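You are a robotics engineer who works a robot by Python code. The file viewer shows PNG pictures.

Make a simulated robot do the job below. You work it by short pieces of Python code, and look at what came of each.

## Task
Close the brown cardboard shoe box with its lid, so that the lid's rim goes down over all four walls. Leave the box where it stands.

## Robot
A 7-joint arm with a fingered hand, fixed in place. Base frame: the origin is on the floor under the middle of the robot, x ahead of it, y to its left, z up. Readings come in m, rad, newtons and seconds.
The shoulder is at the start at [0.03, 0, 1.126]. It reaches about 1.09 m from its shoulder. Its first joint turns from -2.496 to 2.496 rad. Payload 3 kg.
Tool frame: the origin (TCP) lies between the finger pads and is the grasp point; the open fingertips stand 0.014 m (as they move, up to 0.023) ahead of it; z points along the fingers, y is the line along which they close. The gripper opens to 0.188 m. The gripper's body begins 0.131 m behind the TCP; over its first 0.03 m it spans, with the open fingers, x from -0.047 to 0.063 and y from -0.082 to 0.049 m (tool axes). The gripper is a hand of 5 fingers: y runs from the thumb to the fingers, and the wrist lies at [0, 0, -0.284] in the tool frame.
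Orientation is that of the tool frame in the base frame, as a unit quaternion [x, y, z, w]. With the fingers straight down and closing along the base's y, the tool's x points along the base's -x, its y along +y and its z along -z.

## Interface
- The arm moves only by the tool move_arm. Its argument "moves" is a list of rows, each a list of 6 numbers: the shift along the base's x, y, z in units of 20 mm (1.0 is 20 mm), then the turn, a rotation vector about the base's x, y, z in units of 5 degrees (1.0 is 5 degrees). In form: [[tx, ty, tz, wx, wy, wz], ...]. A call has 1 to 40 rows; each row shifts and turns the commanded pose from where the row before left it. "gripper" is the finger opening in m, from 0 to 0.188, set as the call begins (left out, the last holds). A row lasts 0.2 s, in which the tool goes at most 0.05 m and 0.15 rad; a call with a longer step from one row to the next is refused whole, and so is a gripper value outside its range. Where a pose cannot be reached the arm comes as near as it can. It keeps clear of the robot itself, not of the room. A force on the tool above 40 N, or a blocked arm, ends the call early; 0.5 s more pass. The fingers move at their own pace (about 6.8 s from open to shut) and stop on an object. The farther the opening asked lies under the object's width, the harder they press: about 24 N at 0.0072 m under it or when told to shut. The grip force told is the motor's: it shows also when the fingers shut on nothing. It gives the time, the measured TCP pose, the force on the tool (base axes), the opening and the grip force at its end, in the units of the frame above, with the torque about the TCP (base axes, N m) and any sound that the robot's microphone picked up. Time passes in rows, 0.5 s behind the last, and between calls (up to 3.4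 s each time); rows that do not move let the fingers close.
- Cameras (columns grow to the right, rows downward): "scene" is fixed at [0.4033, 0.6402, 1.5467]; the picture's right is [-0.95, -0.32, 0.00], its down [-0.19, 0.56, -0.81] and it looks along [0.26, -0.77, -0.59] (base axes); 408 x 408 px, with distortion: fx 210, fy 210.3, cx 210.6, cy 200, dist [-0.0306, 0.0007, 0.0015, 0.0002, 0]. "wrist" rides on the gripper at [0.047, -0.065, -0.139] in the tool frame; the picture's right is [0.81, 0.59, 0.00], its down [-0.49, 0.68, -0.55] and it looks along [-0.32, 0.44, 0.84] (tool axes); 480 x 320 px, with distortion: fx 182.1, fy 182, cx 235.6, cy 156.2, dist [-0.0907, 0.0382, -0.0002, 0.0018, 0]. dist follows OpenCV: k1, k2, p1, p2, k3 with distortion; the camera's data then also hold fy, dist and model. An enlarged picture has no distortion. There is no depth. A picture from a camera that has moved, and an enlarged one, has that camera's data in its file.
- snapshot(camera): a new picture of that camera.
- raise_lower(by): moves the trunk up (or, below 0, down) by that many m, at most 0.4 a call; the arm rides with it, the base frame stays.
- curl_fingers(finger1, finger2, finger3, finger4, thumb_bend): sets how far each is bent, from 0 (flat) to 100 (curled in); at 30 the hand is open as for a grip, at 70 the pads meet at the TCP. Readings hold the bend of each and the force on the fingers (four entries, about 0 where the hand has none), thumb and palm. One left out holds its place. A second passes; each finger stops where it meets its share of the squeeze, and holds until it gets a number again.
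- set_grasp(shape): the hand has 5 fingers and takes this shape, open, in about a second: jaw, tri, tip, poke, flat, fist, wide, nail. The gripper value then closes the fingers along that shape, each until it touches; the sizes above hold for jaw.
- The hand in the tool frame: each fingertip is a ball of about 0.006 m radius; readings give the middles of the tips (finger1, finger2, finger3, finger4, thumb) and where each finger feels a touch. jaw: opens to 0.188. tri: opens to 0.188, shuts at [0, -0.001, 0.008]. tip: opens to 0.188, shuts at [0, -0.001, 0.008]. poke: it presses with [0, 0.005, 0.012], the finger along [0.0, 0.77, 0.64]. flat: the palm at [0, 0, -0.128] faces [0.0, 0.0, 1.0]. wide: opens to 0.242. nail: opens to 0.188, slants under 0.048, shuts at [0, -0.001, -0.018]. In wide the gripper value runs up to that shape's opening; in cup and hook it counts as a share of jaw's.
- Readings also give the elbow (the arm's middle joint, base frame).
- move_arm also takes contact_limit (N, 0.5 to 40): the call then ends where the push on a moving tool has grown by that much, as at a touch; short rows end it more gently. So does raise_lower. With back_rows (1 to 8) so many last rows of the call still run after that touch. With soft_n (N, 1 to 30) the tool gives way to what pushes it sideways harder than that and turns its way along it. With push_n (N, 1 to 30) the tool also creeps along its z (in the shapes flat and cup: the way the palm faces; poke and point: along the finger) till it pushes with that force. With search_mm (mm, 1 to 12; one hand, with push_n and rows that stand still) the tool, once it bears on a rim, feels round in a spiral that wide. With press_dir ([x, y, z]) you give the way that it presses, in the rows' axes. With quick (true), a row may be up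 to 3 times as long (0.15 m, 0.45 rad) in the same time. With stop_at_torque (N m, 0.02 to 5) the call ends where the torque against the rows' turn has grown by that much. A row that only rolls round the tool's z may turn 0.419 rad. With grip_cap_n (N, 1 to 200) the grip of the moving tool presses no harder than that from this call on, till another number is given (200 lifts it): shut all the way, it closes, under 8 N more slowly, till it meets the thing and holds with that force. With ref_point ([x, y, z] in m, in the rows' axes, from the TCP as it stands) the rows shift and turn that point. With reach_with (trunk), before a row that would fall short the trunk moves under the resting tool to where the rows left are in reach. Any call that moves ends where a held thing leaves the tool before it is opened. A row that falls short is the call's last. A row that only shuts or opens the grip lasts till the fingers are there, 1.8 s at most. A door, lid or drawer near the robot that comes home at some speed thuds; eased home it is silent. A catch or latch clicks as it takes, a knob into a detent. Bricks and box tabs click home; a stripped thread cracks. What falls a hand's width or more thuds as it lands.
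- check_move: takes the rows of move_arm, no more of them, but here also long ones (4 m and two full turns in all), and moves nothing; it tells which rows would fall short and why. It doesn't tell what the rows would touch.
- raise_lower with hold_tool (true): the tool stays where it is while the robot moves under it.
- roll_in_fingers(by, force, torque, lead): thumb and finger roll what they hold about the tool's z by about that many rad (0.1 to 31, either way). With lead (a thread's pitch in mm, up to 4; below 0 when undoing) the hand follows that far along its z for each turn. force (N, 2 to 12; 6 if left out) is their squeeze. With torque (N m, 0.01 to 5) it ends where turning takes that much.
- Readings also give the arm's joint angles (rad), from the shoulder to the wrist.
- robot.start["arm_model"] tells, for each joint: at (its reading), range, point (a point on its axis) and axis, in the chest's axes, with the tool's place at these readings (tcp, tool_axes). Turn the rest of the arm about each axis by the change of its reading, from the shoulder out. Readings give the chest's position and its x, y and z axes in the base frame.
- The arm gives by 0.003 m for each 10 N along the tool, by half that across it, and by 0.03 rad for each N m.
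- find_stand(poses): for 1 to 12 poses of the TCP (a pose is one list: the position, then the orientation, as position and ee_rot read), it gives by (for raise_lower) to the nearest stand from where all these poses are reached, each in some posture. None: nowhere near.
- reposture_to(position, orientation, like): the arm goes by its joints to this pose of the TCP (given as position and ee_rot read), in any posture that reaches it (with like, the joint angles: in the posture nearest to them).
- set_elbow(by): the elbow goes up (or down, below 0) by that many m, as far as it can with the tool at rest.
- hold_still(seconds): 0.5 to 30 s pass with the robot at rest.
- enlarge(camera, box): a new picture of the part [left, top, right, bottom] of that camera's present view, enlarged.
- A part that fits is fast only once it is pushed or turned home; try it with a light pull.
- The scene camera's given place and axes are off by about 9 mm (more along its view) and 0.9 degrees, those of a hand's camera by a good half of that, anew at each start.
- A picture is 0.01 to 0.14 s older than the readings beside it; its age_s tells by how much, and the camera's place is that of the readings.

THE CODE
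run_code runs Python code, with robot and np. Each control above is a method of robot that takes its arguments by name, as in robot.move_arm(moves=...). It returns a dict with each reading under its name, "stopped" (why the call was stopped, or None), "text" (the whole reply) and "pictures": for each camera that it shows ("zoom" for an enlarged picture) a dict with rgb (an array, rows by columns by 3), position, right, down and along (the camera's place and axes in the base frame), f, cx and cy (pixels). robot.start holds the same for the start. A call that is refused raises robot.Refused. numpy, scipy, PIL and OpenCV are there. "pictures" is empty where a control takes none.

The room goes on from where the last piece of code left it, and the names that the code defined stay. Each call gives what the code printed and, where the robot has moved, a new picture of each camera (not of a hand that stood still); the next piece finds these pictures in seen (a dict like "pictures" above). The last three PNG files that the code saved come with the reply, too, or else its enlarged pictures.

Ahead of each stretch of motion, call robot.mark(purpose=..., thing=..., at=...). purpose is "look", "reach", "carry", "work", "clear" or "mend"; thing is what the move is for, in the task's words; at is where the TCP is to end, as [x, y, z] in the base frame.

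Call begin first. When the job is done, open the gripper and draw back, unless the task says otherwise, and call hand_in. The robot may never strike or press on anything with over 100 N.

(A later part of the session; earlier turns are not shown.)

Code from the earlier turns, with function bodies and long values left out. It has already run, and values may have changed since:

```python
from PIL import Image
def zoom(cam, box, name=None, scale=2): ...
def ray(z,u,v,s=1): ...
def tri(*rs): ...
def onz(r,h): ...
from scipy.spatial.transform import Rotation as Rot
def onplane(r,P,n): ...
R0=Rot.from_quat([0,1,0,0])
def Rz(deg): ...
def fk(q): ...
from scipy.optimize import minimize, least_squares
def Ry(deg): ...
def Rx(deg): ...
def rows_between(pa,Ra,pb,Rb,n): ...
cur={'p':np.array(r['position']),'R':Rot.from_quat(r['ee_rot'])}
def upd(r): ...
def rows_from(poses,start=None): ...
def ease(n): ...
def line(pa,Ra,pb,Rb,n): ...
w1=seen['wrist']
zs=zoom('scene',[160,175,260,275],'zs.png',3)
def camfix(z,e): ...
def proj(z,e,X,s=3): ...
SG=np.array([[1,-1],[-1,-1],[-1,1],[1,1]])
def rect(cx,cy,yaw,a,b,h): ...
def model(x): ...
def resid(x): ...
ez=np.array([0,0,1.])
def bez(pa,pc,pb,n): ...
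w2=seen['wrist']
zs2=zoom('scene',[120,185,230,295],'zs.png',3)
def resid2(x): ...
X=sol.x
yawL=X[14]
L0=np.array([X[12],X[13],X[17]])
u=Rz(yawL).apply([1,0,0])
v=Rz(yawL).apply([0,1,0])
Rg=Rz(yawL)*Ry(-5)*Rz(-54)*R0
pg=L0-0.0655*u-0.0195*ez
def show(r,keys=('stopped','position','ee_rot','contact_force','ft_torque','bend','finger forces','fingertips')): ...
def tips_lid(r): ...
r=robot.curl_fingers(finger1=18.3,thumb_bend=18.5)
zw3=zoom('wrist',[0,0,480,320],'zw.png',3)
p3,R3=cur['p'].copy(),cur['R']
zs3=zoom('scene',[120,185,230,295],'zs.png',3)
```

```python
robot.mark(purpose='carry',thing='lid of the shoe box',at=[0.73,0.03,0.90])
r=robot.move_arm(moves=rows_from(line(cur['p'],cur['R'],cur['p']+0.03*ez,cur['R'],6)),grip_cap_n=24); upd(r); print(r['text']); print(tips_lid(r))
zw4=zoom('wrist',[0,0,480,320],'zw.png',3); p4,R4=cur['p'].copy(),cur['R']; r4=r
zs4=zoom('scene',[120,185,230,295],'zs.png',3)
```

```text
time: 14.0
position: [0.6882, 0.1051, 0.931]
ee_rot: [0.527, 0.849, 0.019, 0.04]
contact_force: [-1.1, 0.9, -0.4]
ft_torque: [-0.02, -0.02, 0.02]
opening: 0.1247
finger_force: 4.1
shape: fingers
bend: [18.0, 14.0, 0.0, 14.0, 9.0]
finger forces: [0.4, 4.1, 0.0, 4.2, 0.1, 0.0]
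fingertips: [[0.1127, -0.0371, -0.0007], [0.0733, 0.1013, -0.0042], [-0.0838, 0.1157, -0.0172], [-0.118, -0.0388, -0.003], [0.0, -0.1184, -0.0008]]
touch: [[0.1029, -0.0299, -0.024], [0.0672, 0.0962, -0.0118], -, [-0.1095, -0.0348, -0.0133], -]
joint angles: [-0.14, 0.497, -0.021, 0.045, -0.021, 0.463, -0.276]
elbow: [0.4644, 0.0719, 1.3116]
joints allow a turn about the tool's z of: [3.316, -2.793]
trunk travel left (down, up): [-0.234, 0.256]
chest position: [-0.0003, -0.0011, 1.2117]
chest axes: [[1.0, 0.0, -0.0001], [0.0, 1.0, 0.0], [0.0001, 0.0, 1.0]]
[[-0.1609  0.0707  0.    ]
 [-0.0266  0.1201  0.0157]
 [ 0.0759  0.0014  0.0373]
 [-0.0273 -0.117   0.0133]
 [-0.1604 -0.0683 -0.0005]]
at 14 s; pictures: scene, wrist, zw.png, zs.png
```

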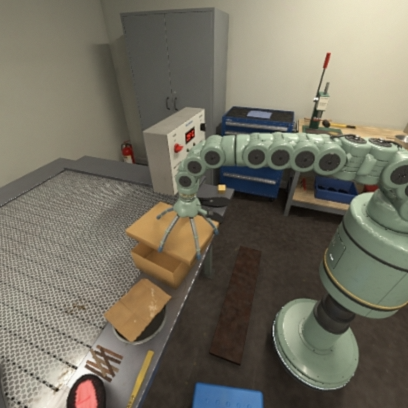

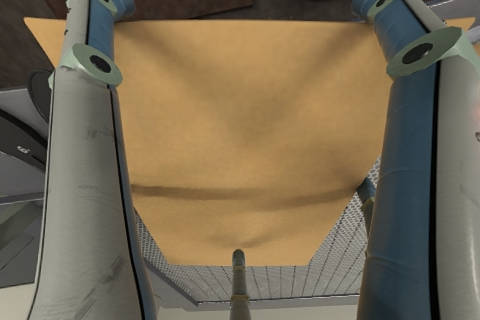

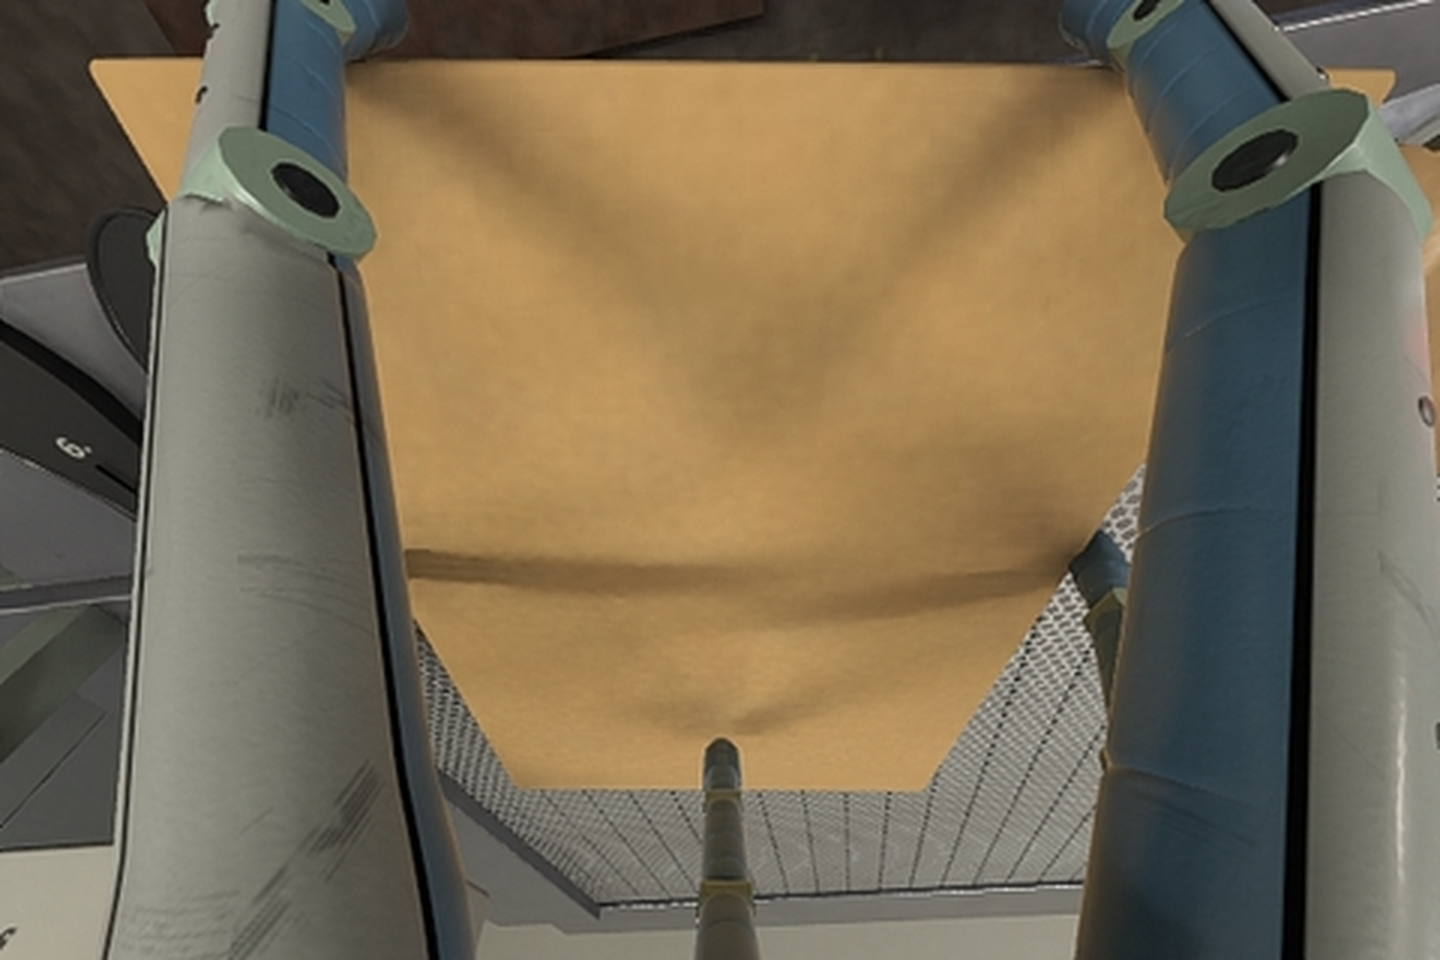

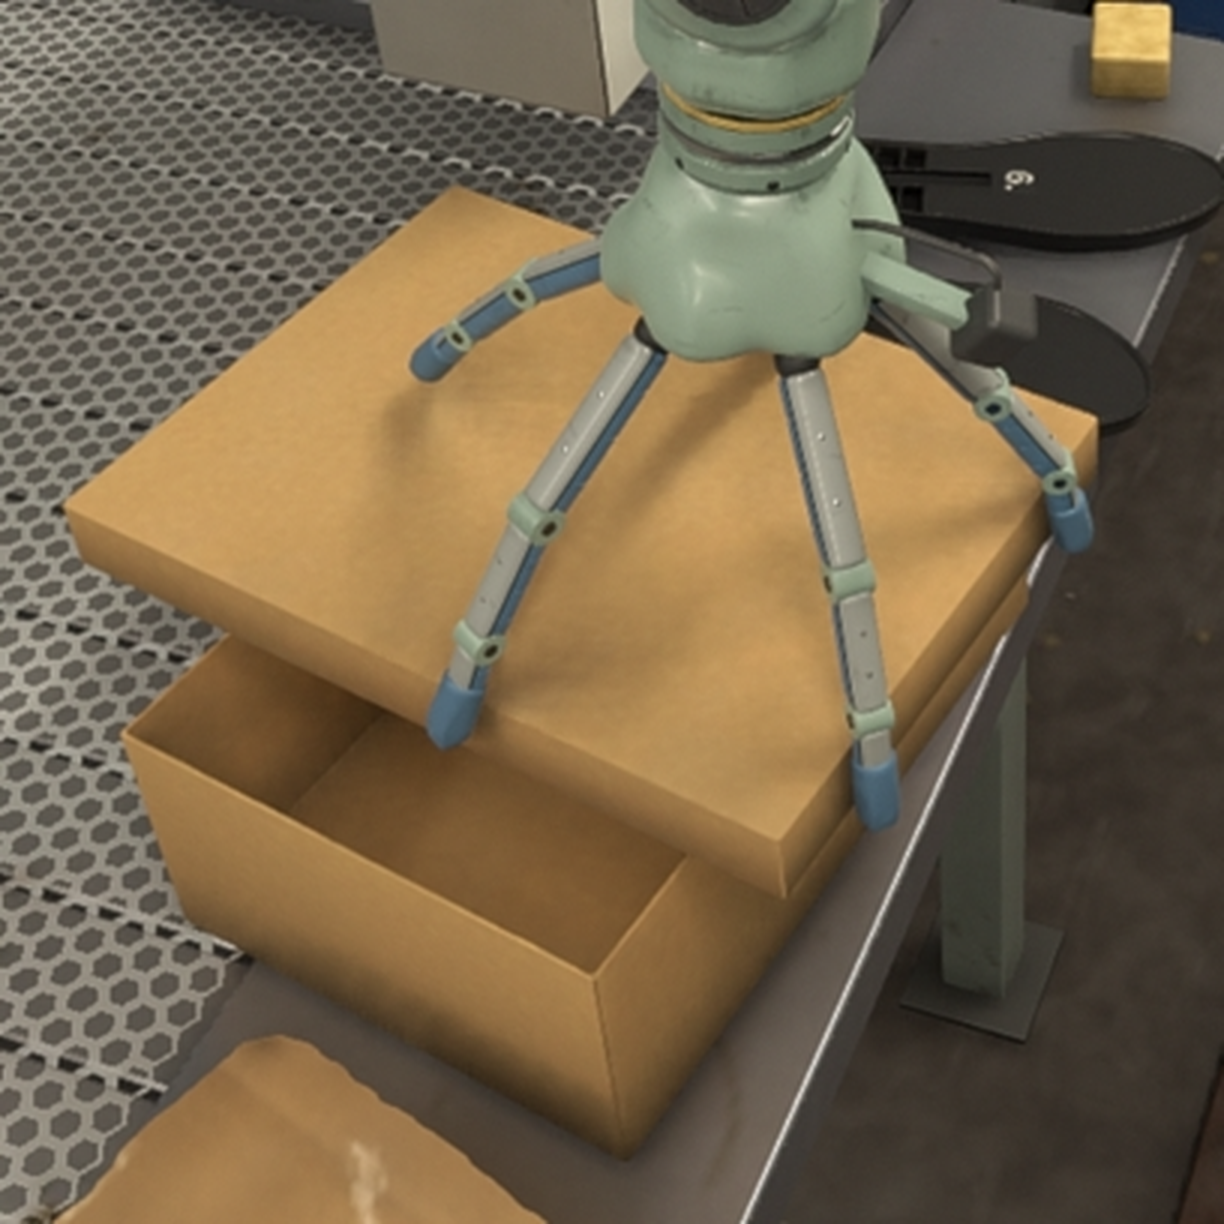

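```python
from scipy.ndimage import map_coordinates, gaussian_filter1d
touch3=np.array([[0.068,0.0951,-0.014],[-0.1109,-0.0349,-0.0149]])
def resid3(x):
    out=[resid2(x)]
    T=p3+R3.apply(touch3)
    out.append([(x[16]-0.2209)/0.0007,(x[17]-T[:,2].mean())/0.0012])
    return np.concatenate(out)
sol=least_squares(resid3,X,x_scale='jac'); X=sol.x
print(X[:12]); print(dict(zip('lx,ly,lyaw,LL,LW,lz,rim,bx,by,byaw,BW,BL,tz,dz'.split(','),np.round(X[12:26],4).tolist())), 2*sol.cost)
es,ew=X[:6],X[6:12]
L0=np.array([X[12],X[13],X[17]]); LL,LW,RIM=X[15],X[16],X[18]
B0=np.array([X[19],X[20],X[17]-X[18]]); yawB=X[21]; BW,BL=X[22],X[23]
u=Rz(yawB).apply([1,0,0]); v=Rz(yawB).apply([0,1,0])
LC=np.c_[SG*[LL/2,LW/2],np.zeros(4)]
def fit_lid(obs,pi,Ri):
    def f(y):
        P=pi+y[:3]; Rr=Rot.from_rotvec(y[3:])*Ri
        return np.concatenate([((proj(z,e,P+Rr.apply(pts))-np.array(uv))/sg).ravel() for z,e,pts,uv,sg in obs])
    s=least_squares(f,np.zeros(6)); return pi+s.x[:3],Rot.from_rotvec(s.x[3:])*Ri,s.fun
def rel(P,Rr):
    d=P-B0; return np.array([d@u,d@v,d[2]]),(Rz(-yawB)*Rr).as_euler('zyx',degrees=True)
o3=[(zw3,ew,LC,[(513,793),(77,61),(1404,72),(923,796)],1.5)]
o4w=[(zw4,ew,LC,[(517,787),(87,59),(1399,70),(924,791)],1.5)]
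o4s=[(zs4,es,LC,[(455,185),(1097,415),(779,840),(63,510)],1.5)]
for o in (o3,o4w,o4s,o4w+o4s):
    P,Rr,f=fit_lid(o,L0,Rz(yawB)); print(rel(P,Rr),np.abs(f).max())
P,Rr,f=fit_lid(o4w,L0,Rz(yawB))
hp,hR=R4.inv().apply(P-p4),R4.inv()*Rr   # lid in tool
def tool_for(P,Rr):
    Rt=Rr*hR.inv(); return P-Rt.apply(hp),Rt
def lidpose(gap,hnear,tilt,dv=0,yaw=90):
    # gap: near rim's outer lower edge outside the near wall's outer face; hnear: that edge over the wall top
    Rr=Rz(yawB)*Ry(-tilt)*Rz(yaw)
    e=(Rz(yawB)*Ry(-tilt)).apply([-LW/2,0,-RIM])
    return B0-(BW/2+gap)*u+hnear*ez+dv*v-e,Rr
def reach(p,Rt):
    w=p-0.32*Rt.apply([0,0,1]); return np.hypot(w[0]-0.03,w[1])
print('now',reach(p4,R4))
for a in [(0.025,0.01,9),(0.015,0.01,10),(0.025,-0.024,8),(0.015,-0.024,9),(0.004,-0.024,10),(0.004,-0.024,11),(0.004,-0.024,12)]:
    pt,Rt=tool_for(*lidpose(*a)); print(a,pt,reach(pt,Rt),robot.check_move(moves=rows_between(cur['p'],cur['R'],pt,Rt,1))['text'][:130].split('\n')[0])
```

```text
[-0.0059 -0.0042  0.0103 -0.0104  0.0016 -0.005  -0.0055  0.0015  0.0054
  0.0005 -0.0007 -0.0051]
{'lx': 0.753, 'ly': 0.0919, 'lyaw': -9.6532, 'LL': 0.307, 'LW': 0.2198, 'lz': 0.9209, 'rim': 0.0293, 'bx': 0.7529, 'by': 0.092, 'byaw': -9.6464, 'BW': 0.2065, 'BL': 0.2975, 'tz': 0.7835, 'dz': -0.0009} 54.04115546639898
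(array([-0.    , -0.0007,  0.03  ]), array([-0.2023,  0.17  ,  0.3489])) 0.8799440171083006
(array([-0.0008,  0.0015,  0.0561]), array([-0.0465,  0.6122,  0.3611])) 1.2045685569271427
(array([0.0011, 0.0009, 0.0554]), array([-0.0478,  0.6522, -0.1745])) 0.4808838923616084
(array([-0.0006,  0.0019,  0.0564]), array([-0.0543,  0.6181,  0.1162])) 1.727744495439462
now 0.6393051421227315
(0.025, 0.01, 9) [0.7203 0.0317 0.9304] 0.6355791759265021 every row is in reach
(0.015, 0.01, 10) [0.7297 0.0301 0.9323] 0.6395140575727589 every row is in reach
(0.025, -0.024, 8) [0.7208 0.0316 0.8946] 0.6414629741219019 every row is in reach
(0.015, -0.024, 9) [0.7302 0.03   0.8964] 0.645415866141653 every row is in reach
(0.004, -0.024, 10) [0.7405 0.0283 0.8983] 0.6503368931271656 every row is in reach
(0.004, -0.024, 11) [0.74   0.0284 0.9001] 0.644418597147944 every row is in reach
(0.004, -0.024, 12) [0.7394 0.0285 0.902 ] 0.6384889031257177 every row is in reach
at 14 s; pictures: scene, wrist
```

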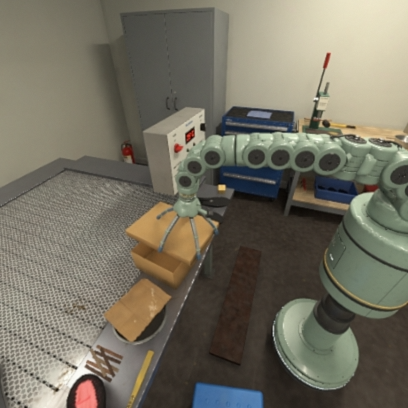

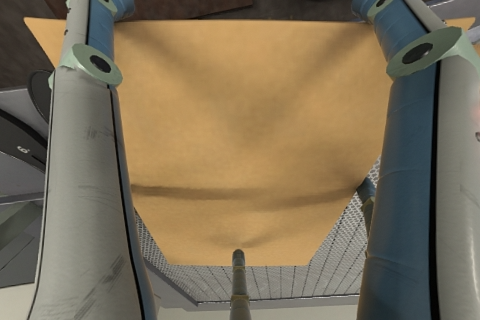

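```python
ims=[Image.fromarray(w['rgb'][180:320,60:270]).resize((840,560),Image.LANCZOS) for w in (w1,w2)]
im=Image.new('RGB',(840,1120)); im.paste(ims[0],(0,0)); im.paste(ims[1],(0,560)); im.save('pan.png')
for h in [0.8,0.85,0.9,0.95,1.0]:
    Pp=onz(ray(zs,176,250,3),h); print(Pp,(proj(w1,ew,Pp,1)-[60,180])*4,(proj(w2,ew,Pp,1)-[60,180])*4+[0,560])
```

```text
[ 0.9599 -0.3059  0.8   ] [[250.9581 150.221 ]] [[195.5445 706.5776]]
[ 0.9227 -0.2426  0.85  ] [[266.1693 173.867 ]] [[204.5068 735.1782]]
[ 0.8854 -0.1792  0.9   ] [[285.9829 204.4216]] [[217.1494 775.0658]]
[ 0.8481 -0.1159  0.95  ] [[312.8287 245.3898]] [[236.2604 834.5305]]
[ 0.8108 -0.0525  1.    ] [[351.1643 303.0942]] [[268.2096 932.6869]]
at 14 s; pictures: pan.png
```

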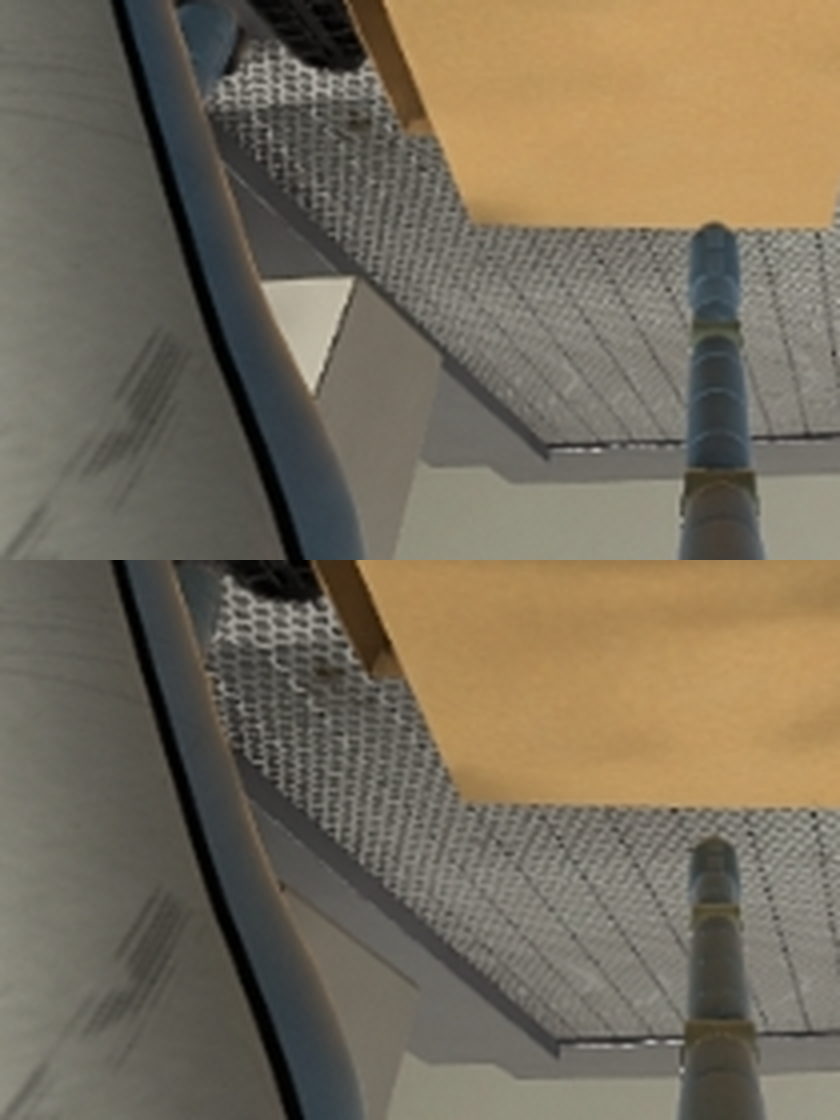

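```python
def tri_obs(obs,x0=(0.8,-0.1,1.0)):
    s=least_squares(lambda P:np.concatenate([((proj(z,e,P,sc)-np.array(uv))/sg).ravel() for z,e,uv,sc,sg in obs]),np.array(x0))
    return s.x,np.round(s.fun,1)
def wp(a,b,second=False): return ((a+0.5)/4-0.5+60,(b-(560 if second else 0)+0.5)/4-0.5+180)
Pa,f=tri_obs([(zs,es,(176,250),3,2),(w1,ew,wp(355,277),1,0.5),(w2,ew,wp(283,886,1),1,0.5)]); print(Pa,f)
Pb,f=tri_obs([(zs2,es,(383,70),3,2),(w1,ew,wp(440,352),1,0.5),(w2,ew,wp(418,986,1),1,0.5)]); print(Pb,f)
print(rect(B0[0],B0[1],yawB,BW,BL,B0[2]))
s0=robot.start['pictures']['scene']
Image.fromarray(s0['rgb'][95:215,125:245]).resize((1080,1080),Image.LANCZOS).save('pan.png')
zp=zoom('scene',[125,95,245,215],'zp.png',3)
```

```text
[ 0.8216 -0.064   0.9815] [-0.1  0.1  0.2 -0.  -0.2  0. ]
[ 0.9312 -0.0664  0.9786] [-0.3  0.9 -0.3  1.2 -0.4 -0.4]
[[ 0.8297 -0.0719  0.8916]
 [ 0.6262 -0.0373  0.8916]
 [ 0.676   0.256   0.8916]
 [ 0.8796  0.2214  0.8916]]
at 14 s; pictures: pan.png, zp.png
```

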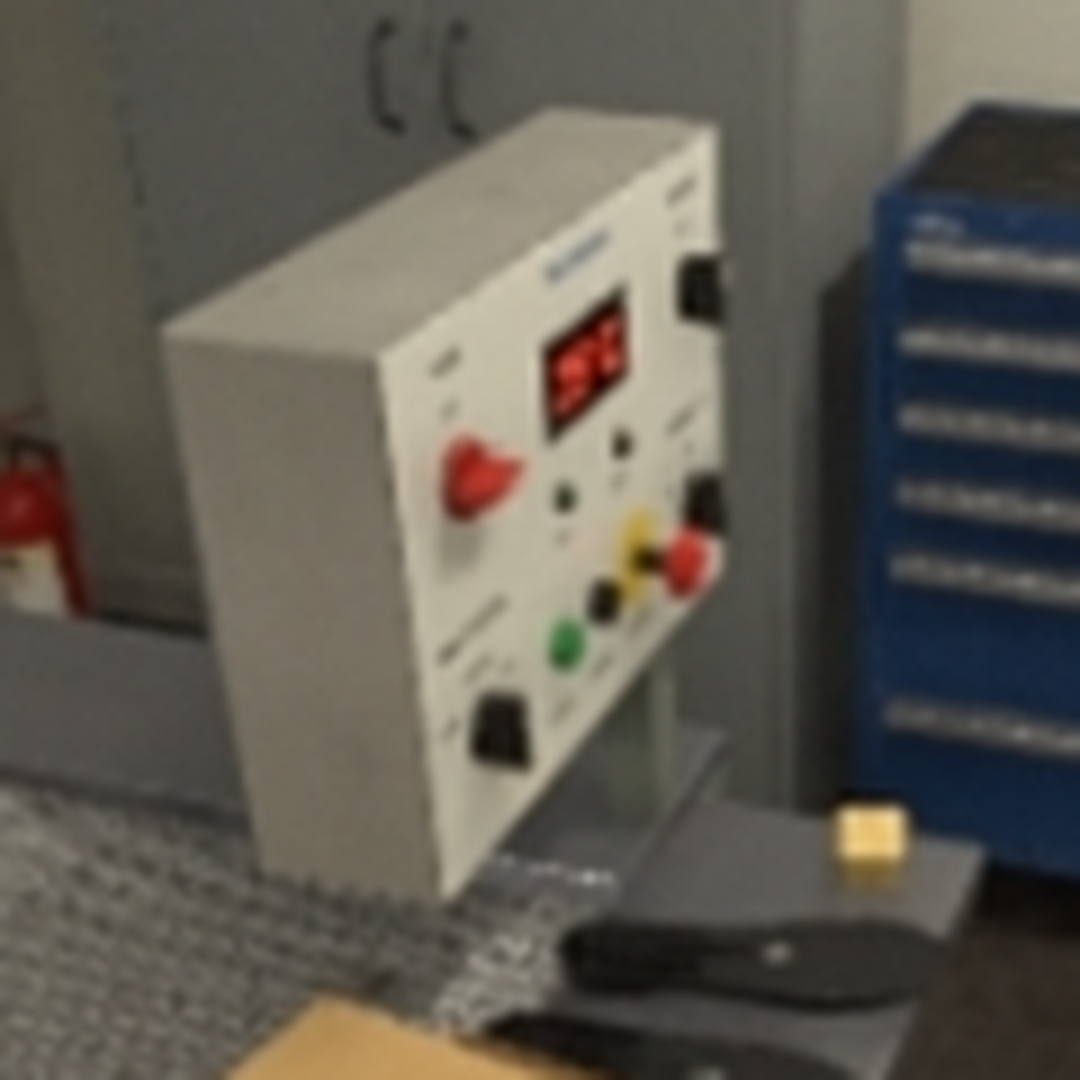

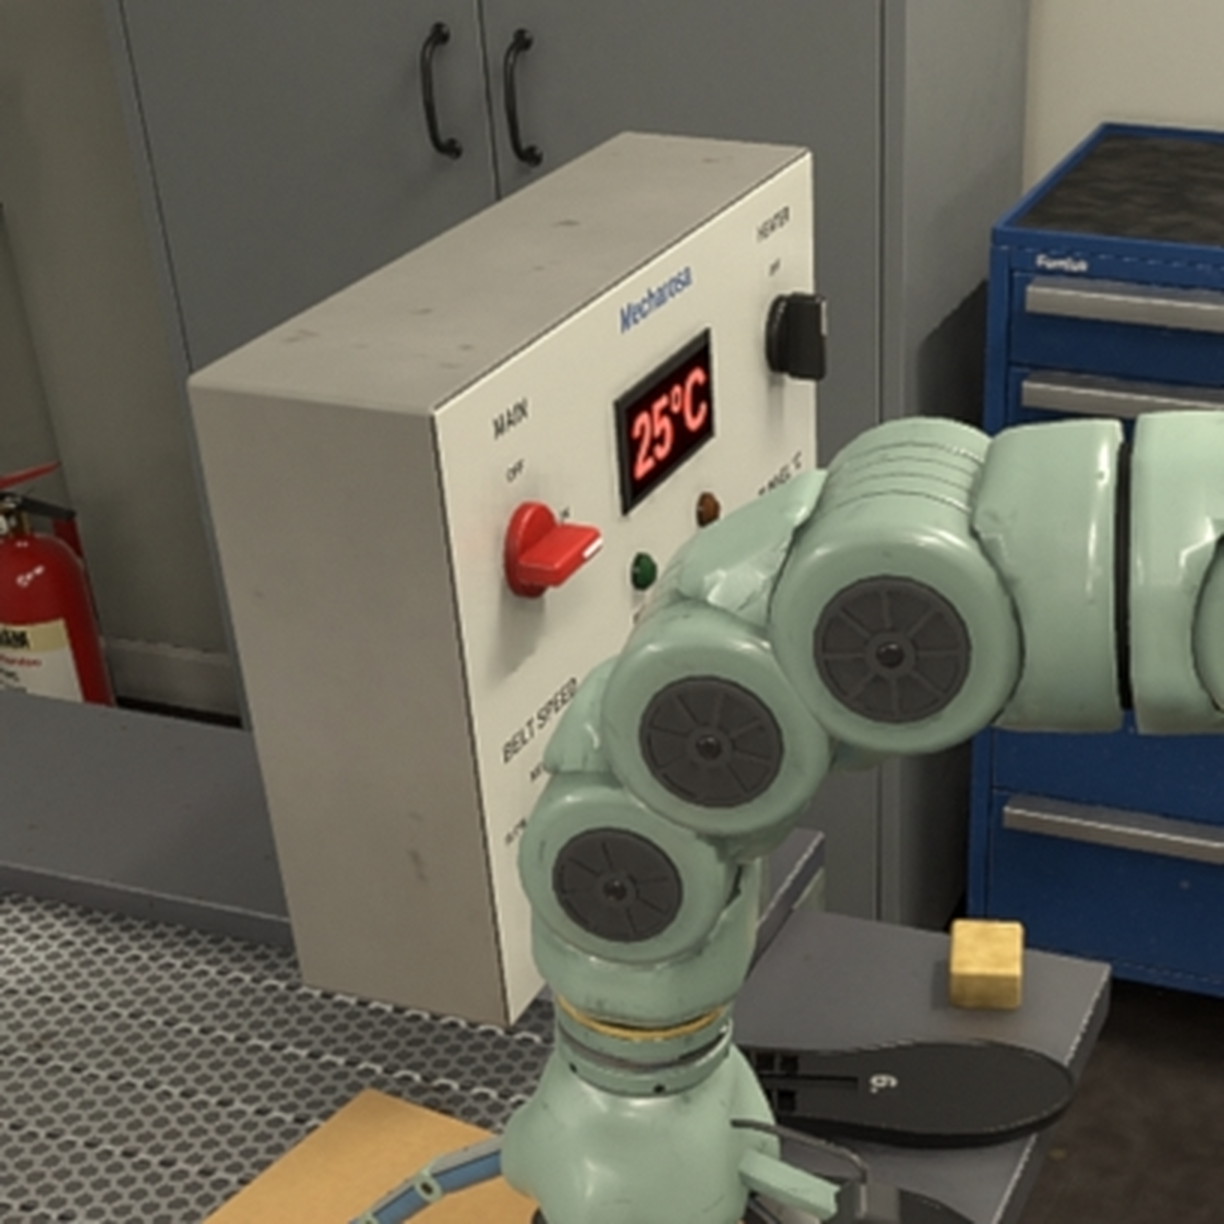

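```python
def box_dist(Pts,lo,hi):
    return np.linalg.norm(np.maximum(np.maximum(lo-Pts,Pts-hi),0),axis=1).min()
def hand_pts(pt,Rt,tips):
    out=[]
    for t in np.array(tips):
        d=t[:2]/np.linalg.norm(t[:2]); rr=np.linalg.norm(t[:2])
        J=np.array([[*(d*0.035),-0.135],[*(d*(rr-0.03)),-0.072],[*(d*(rr-0.002)),t[2]-0.027],t])
        for a,b in zip(J[:-1],J[1:]): out+=list(np.linspace(a,b,6))
    for a in np.linspace(0,2*np.pi,16):
        for zz in (-0.13,-0.2,-0.3): out.append([0.055*np.cos(a),0.055*np.sin(a),zz])
    out.append([0.06,-0.083,-0.14])
    return pt+Rt.apply(np.array(out))
outl=np.concatenate([np.linspace(LC[i],LC[(i+1)%4],60) for i in range(4)])
def clear(P,Rr,tips):
    pt,Rt=tool_for(P,Rr); H=hand_pts(pt,Rt,tips); T=P+Rr.apply(outl); Bm=P+Rr.apply(outl-[0,0,RIM])
    def over(Q,m):
        d=Q-B0; k=(np.abs(d@u)<BW/2+m)&(np.abs(d@v)<BL/2+m)
        return d[k,2].min() if k.any() else 1
    pan=(np.array([0.82,-0.45,0.978]),np.array([0.935,-0.064,1.28])); kn=(np.array([0.78,-0.45,1.005]),np.array([0.82,-0.095,1.25]))
    return np.array([reach(pt,Rt),box_dist(T,*pan),min(box_dist(H,*pan),box_dist(H,*kn))-0.009,over(Bm,0.005),over(H,0.012)-0.007])
Pa0,Ra0=cur['p']+cur['R'].apply(hp),cur['R']*hR
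Pe,Re=lidpose(0.024,0.009,9)
res0=(Rz(yawB).inv()*Ra0).as_rotvec()
poses=[]
for s in ease(16):
    Rr=Rz(yawB)*Ry(-9*s)*Rz(90*s)*Rot.from_rotvec(res0*(1-s)); P=Pa0+(Pe-Pa0)*s
    poses.append(tool_for(P,Rr)); print(round(s,2),clear(P,Rr,cur['r']['fingertips']))
rows=rows_from(poses)
c=robot.check_move(moves=rows); print(c['text'])
```

```text
0.04 [0.6352 0.0446 0.1041 0.0257 0.038 ]
0.08 [0.6304 0.052  0.0977 0.0259 0.0379]
0.14 [0.6254 0.0594 0.0909 0.0251 0.038 ]
0.2 [0.6207 0.0641 0.0842 0.0241 0.0382]
0.27 [0.6168 0.0681 0.0758 0.023  0.0369]
0.35 [0.6139 0.0707 0.0659 0.0219 0.0181]
0.42 [0.6123 0.0717 0.0576 0.0206 0.0179]
0.5 [0.6121 0.0705 0.0522 0.0192 0.0315]
0.58 [0.6133 0.0672 0.051  0.0181 0.0447]
0.65 [0.6156 0.0619 0.0542 0.0168 0.0467]
0.73 [0.6188 0.0548 0.0609 0.0156 0.0487]
0.8 [0.6225 0.0465 0.0697 0.0146 0.0506]
0.86 [0.6265 0.0376 0.0581 0.0138 0.0524]
0.92 [0.6303 0.0288 0.0478 0.013  0.0093]
0.96 [0.6338 0.0214 0.0408 0.0129 0.0103]
1.0 [0.6366 0.0157 0.0368 0.0125 0.0332]
every row is in reach
fingertips at the last pose, as now bent (base frame): [[0.638, -0.052, 0.911], [0.61, 0.088, 0.92], [0.738, 0.171, 0.961], [0.84, 0.05, 0.956], [0.774, -0.075, 0.933]]
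at 14 s; pictures: scene, wrist
```

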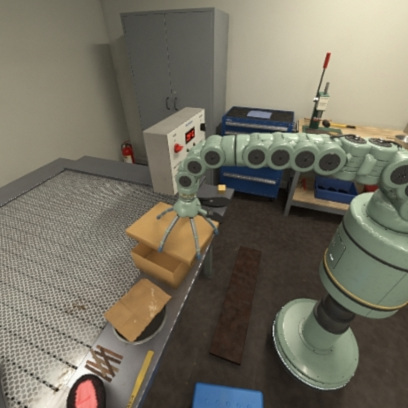

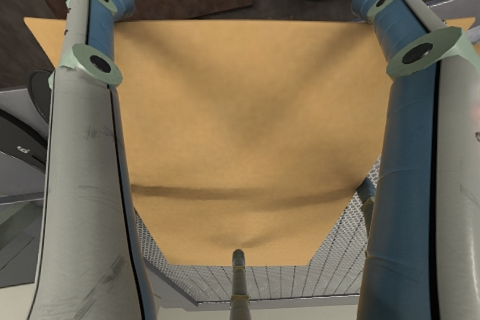

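```python
r=robot.move_arm(moves=rows); upd(r); print(poses[-1][0],poses[-1][1].as_quat()); print(r['text'])
zw5=zoom('wrist',[0,0,480,320],'zw.png',3); p5,R5=cur['p'].copy(),cur['R']; r5=r
zs5=zoom('scene',[120,185,230,295],'zs.png',3)
```

```text
[0.7213 0.0316 0.9294] [-0.2312  0.9684  0.0148  0.092 ]
time: 17.6
position: [0.7192, 0.0314, 0.9311]
ee_rot: [-0.231, 0.968, 0.015, 0.094]
contact_force: [0.5, -0.1, -0.3]
ft_torque: [-0.04, 0.0, 0.0]
opening: 0.1247
finger_force: 4.1
shape: fingers
bend: [18.0, 13.0, 0.0, 14.0, 9.0]
finger forces: [0.5, 4.1, 0.1, 4.1, 0.2, 0.0]
fingertips: [[0.1127, -0.0371, -0.0007], [0.0733, 0.1013, -0.0042], [-0.0838, 0.1157, -0.0172], [-0.118, -0.0388, -0.003], [0.0, -0.1184, -0.0008]]
touch: [[0.1035, -0.03, -0.0241], [0.0678, 0.096, -0.0117], -, [-0.1093, -0.0346, -0.0131], -]
joint angles: [0.274, 0.513, -0.194, 0.026, 0.066, 0.438, -1.936]
elbow: [0.4668, -0.0129, 1.2979]
joints allow a turn about the tool's z of: [5.061, -1.047]
trunk travel left (down, up): [-0.234, 0.256]
chest position: [-0.0002, -0.0011, 1.2117]
chest axes: [[1.0, 0.0, -0.0002], [0.0, 1.0, 0.0], [0.0002, 0.0, 1.0]]
at 18 s; pictures: scene, wrist, zw.png, zs.png
```

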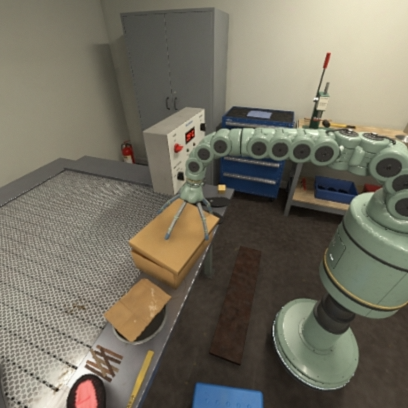

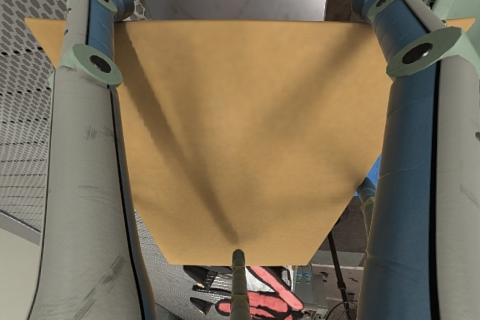

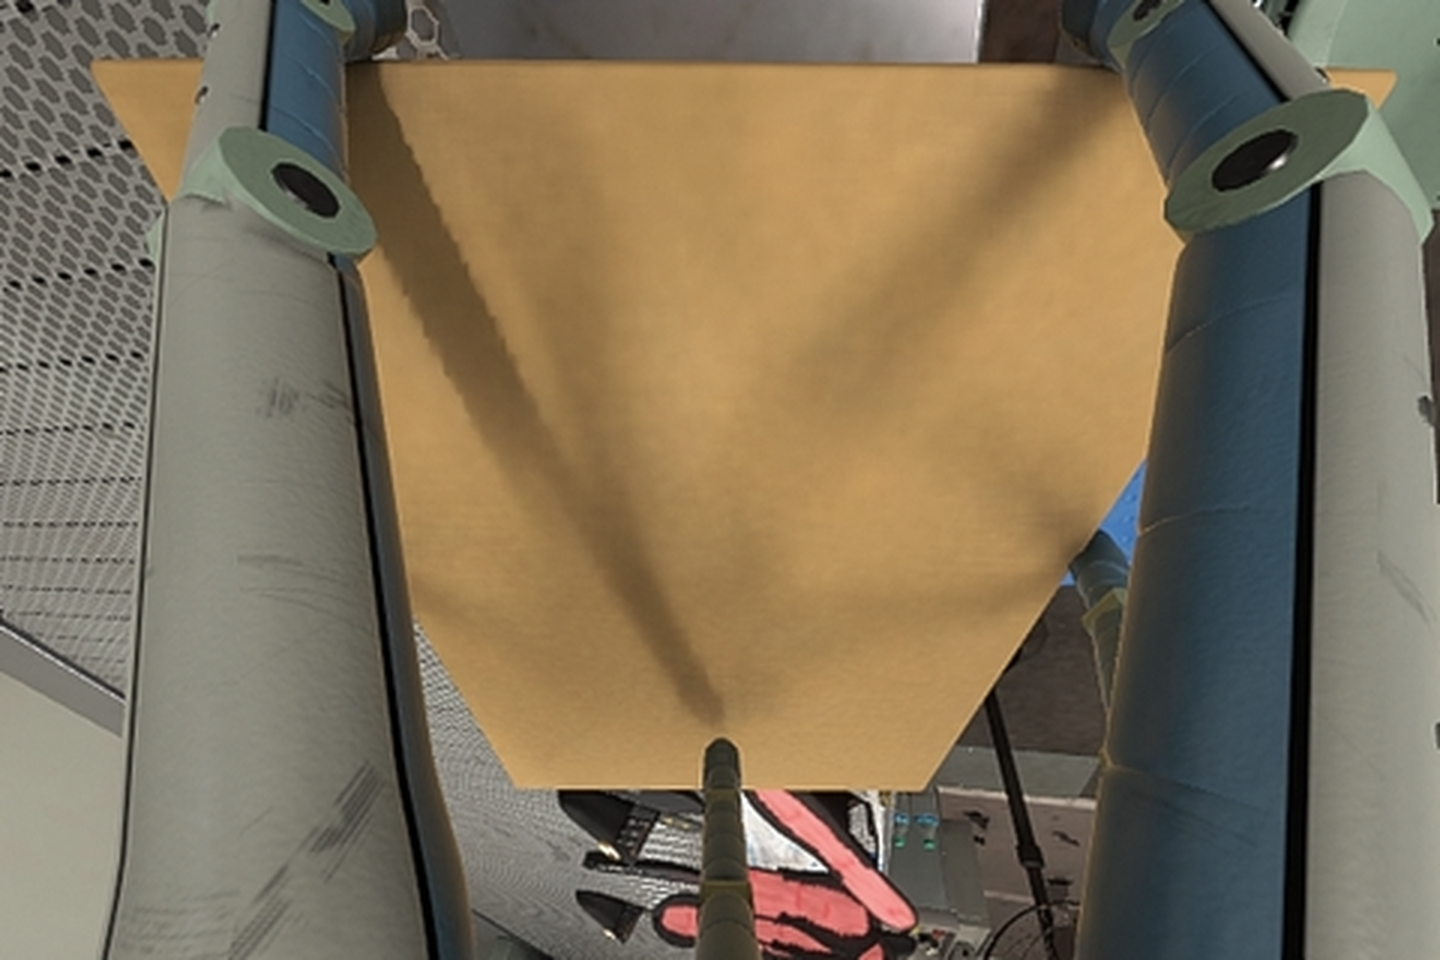

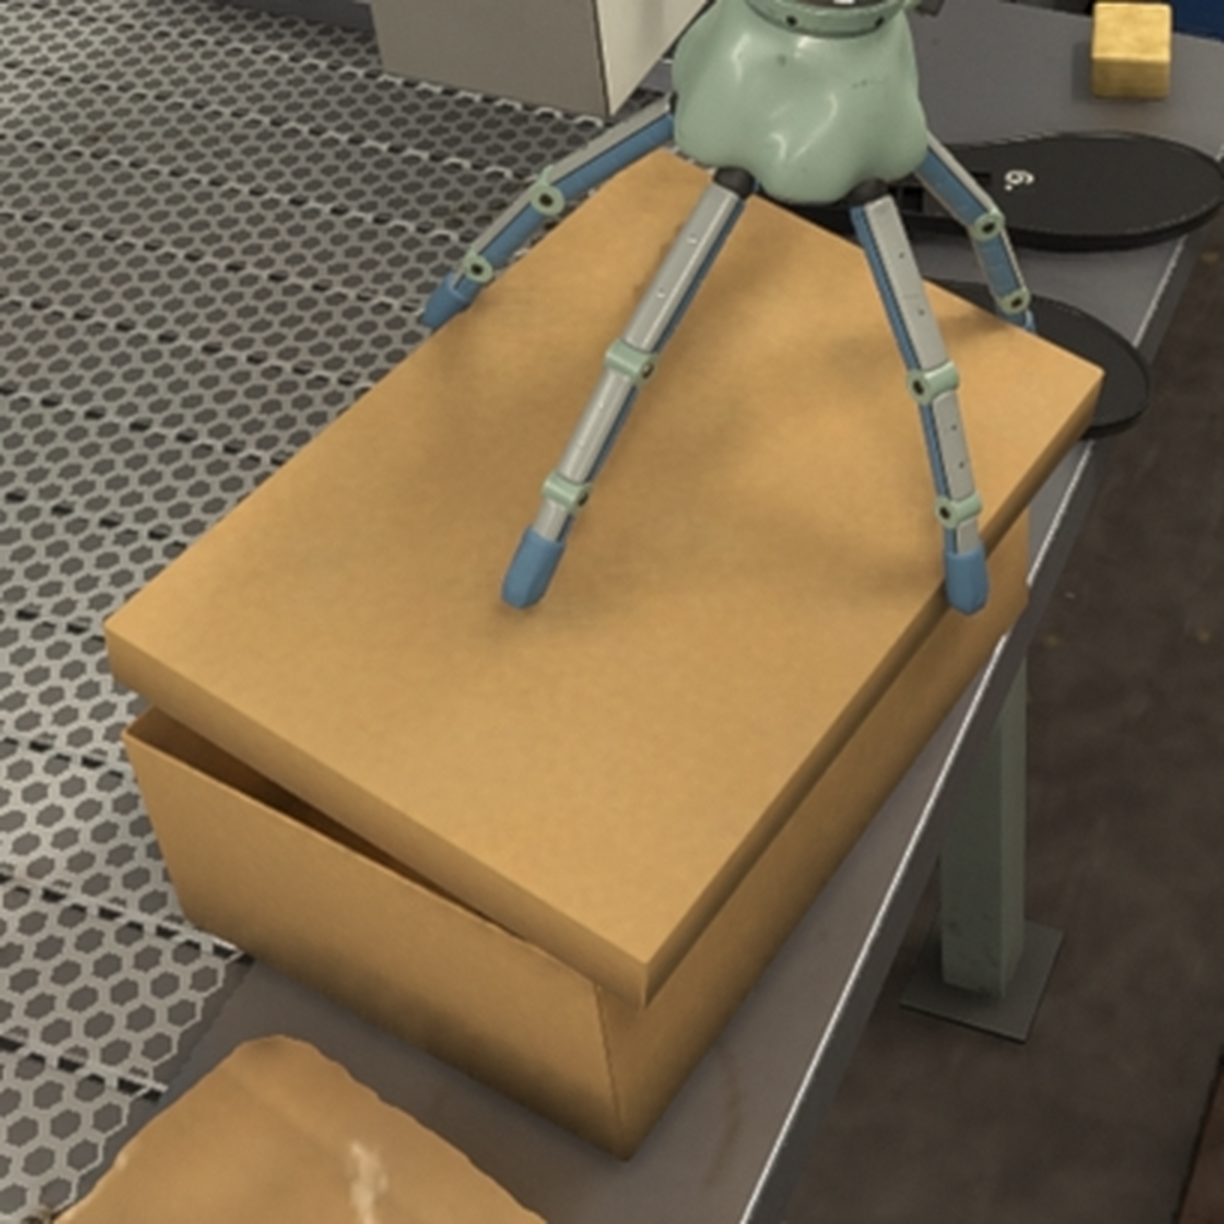

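```python
uv5s=[(103,622),(664,147),(1104,371),(645,965)]; uv5w=[(517,786),(87,60),(1399,71),(924,790)]
def rel2(P,Rr,B0_=None):
    d=P-(B0 if B0_ is None else B0_); return np.array([d@u,d@v,d[2]]),(Rz(-yawB)*Rr*Rz(-90)).as_euler('yxz',degrees=True)
Pp,Rp=p5+R5.apply(hp),R5*hR
print('prop',rel2(Pp,Rp)); print(proj(zs5,es,Pp+Rp.apply(LC)))
for o in ([(zw5,ew,LC,uv5w,1.5)],[(zs5,es,LC,uv5s,1.5)]):
    P,Rr,f=fit_lid(o,Pp,Rp); print(rel2(P,Rr),np.abs(f).max())
views=[(zw3,[(513,793),(77,61),(1404,72),(923,796)],zs3,[(463,232),(1096,469),(790,897),(80,554)],L0,Rz(yawB)),
       (zw4,[(517,787),(87,59),(1399,70),(924,791)],zs4,[(455,185),(1097,415),(779,840),(63,510)],L0+0.027*ez,Rz(yawB)),
       (zw5,uv5w,zs5,uv5s,Pp,Rp)]
def resid4(x):
    out=[resid3(x[:44])]
    C=np.c_[SG*[x[15]/2,x[16]/2],np.zeros(4)]
    for i,(zw_,uw,zs_,us,Pi,Ri) in enumerate(views):
        y=x[44+12*i:56+12*i]; Q=Pi+y[:3]+(Rot.from_rotvec(y[3:6])*Ri).apply(C)
        out+=[((proj(zw_,x[6:12]+y[6:],Q)-uw)/1.5).ravel(),((proj(zs_,x[:6],Q)-us)/1.5).ravel(),y[6:9]/0.0008,y[9:]/0.002]
        if i==0: out.append((Q[:,2]-x[17])/0.0005)
    return np.concatenate(out)
sol=least_squares(resid4,np.r_[X[:44],np.zeros(36)],x_scale='jac'); X4=sol.x
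print(X4[:12]); print(dict(zip('lx,ly,lyaw,LL,LW,lz,rim,bx,by,byaw,BW,BL,tz,dz'.split(','),np.round(X4[12:26],4).tolist())), 2*sol.cost)
y=X4[68:80]; P5,Rl5=Pp+y[:3],Rot.from_rotvec(y[3:6])*Rp
print(rel2(P5,Rl5,np.array([X4[19],X4[20],X4[17]-X4[18]])))
Cv=np.linalg.inv(sol.jac.T@sol.jac); g=np.zeros(80); g[68:71]=v; g[19:21]=-v[:2]; print('sd dv',np.sqrt(g@Cv@g))
```

```text
prop (array([-0.0254, -0.0005,  0.0569]), array([-9.2121,  0.1109, -0.0091]))
[[ 106.9994  617.3618]
 [ 649.3458  140.4409]
 [1104.2468  365.4219]
 [ 655.5554  953.0953]]
(array([-0.0237,  0.0014,  0.0565]), array([-9.0187,  0.0545, -0.102 ])) 0.9844396101351928
(array([-0.026 ,  0.0009,  0.0547]), array([-8.6572, -0.429 , -1.224 ])) 4.095857942142857
[-0.0033 -0.0049  0.0101 -0.0113 -0.0021 -0.0031 -0.004   0.0014  0.0059
 -0.0017 -0.0032 -0.0048]
{'lx': 0.7541, 'ly': 0.0926, 'lyaw': -9.7043, 'LL': 0.3082, 'LW': 0.2192, 'lz': 0.9212, 'rim': 0.0293, 'bx': 0.7537, 'by': 0.0927, 'byaw': -9.6774, 'BW': 0.2069, 'BL': 0.2974, 'tz': 0.7838, 'dz': -0.001} 145.9919727228171
(array([-0.0265,  0.0011,  0.0554]), array([-9.3516,  0.1315, -0.603 ]))
sd dv 0.0006291439084856338
at 18 s; pictures: none, as the robot has not moved
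```

```python
def resid4(x):
    out=[resid3(x[:44])]
    C=np.c_[SG*[x[15]/2,x[16]/2],np.zeros(4)]
    for i,(zw_,uw,zs_,us,Pi,Ri) in enumerate(views):
        y=x[44+12*i:56+12*i]; Q=Pi+y[:3]+(Rot.from_rotvec(y[3:6])*Ri).apply(C)
        w=np.ones((4,1)); 
        if i==2: w[1]=0
        out+=[((proj(zw_,x[6:12]+y[6:],Q)-uw)/1.5).ravel(),(w*(proj(zs_,x[:6],Q)-us)/1.5).ravel(),y[6:9]/0.0008,y[9:]/0.002]
        if i==0: out.append((Q[:,2]-x[17])/0.0005)
    return np.concatenate(out)
sol=least_squares(resid4,np.r_[X[:44],np.zeros(36)],x_scale='jac'); X4=sol.x
print(X4[:12]); print(dict(zip('lx,ly,lyaw,LL,LW,lz,rim,bx,by,byaw,BW,BL,tz,dz'.split(','),np.round(X4[12:26],4).tolist())), 2*sol.cost)
y=X4[68:80]; P5,Rl5=Pp+y[:3],Rot.from_rotvec(y[3:6])*Rp
print(rel2(P5,Rl5,np.array([X4[19],X4[20],X4[17]-X4[18]])),y[6:])
print(np.round(sol.fun[-22:],1))
from PIL import ImageDraw
def overlay(z,e,polys,name,s=3):
    im=Image.fromarray(z['rgb']); im=im.resize((im.width*s,im.height*s),Image.LANCZOS); d=ImageDraw.Draw(im)
    for Q,col in polys:
        for i in range(4):
            for q in proj(z,e,np.linspace(Q[i],Q[(i+1)%4],25),s): d.ellipse([q[0]-1.2,q[1]-1.2,q[0]+1.2,q[1]+1.2],fill=col)
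    im.save(name)
C4=np.c_[SG*[X4[15]/2,X4[16]/2],np.zeros(4)]
zc=zoom('scene',[122,224,190,292])
LT,LB,BT,BB=model(X4)
polys=[(P5+Rl5.apply(C4),'red'),(P5+Rl5.apply(C4-[0,0,X4[18]]),'blue'),(BT,'lime'),(BB,'lime')]
overlay(zc,X4[:6],polys,'o1.png'); overlay(zs5,X4[:6],polys,'o2.png')
```

```text
[-0.0052 -0.0054  0.01   -0.0118  0.0005 -0.0042 -0.0046  0.0015  0.0058
 -0.0004 -0.0025 -0.0058]
{'lx': 0.7536, 'ly': 0.0922, 'lyaw': -9.6837, 'LL': 0.3077, 'LW': 0.2196, 'lz': 0.921, 'rim': 0.0293, 'bx': 0.7533, 'by': 0.0923, 'byaw': -9.6618, 'BW': 0.2067, 'BL': 0.2975, 'tz': 0.7834, 'dz': -0.001} 88.55227161526022
(array([-0.0254,  0.0017,  0.0559]), array([-9.4606,  0.006 , -0.3402])) [ 0.0006 -0.     -0.      0.0009 -0.0014  0.0015]
[-0.4  0.9  0.2 -0.4  0.3  0.5 -0.4 -1.3 -0.9  0.7 -0.  -0.  -0.9  0.4
  1.1 -1.1  0.8 -0.  -0.1  0.4 -0.7  0.8]
at 18 s; pictures: o1.png, o2.png
```

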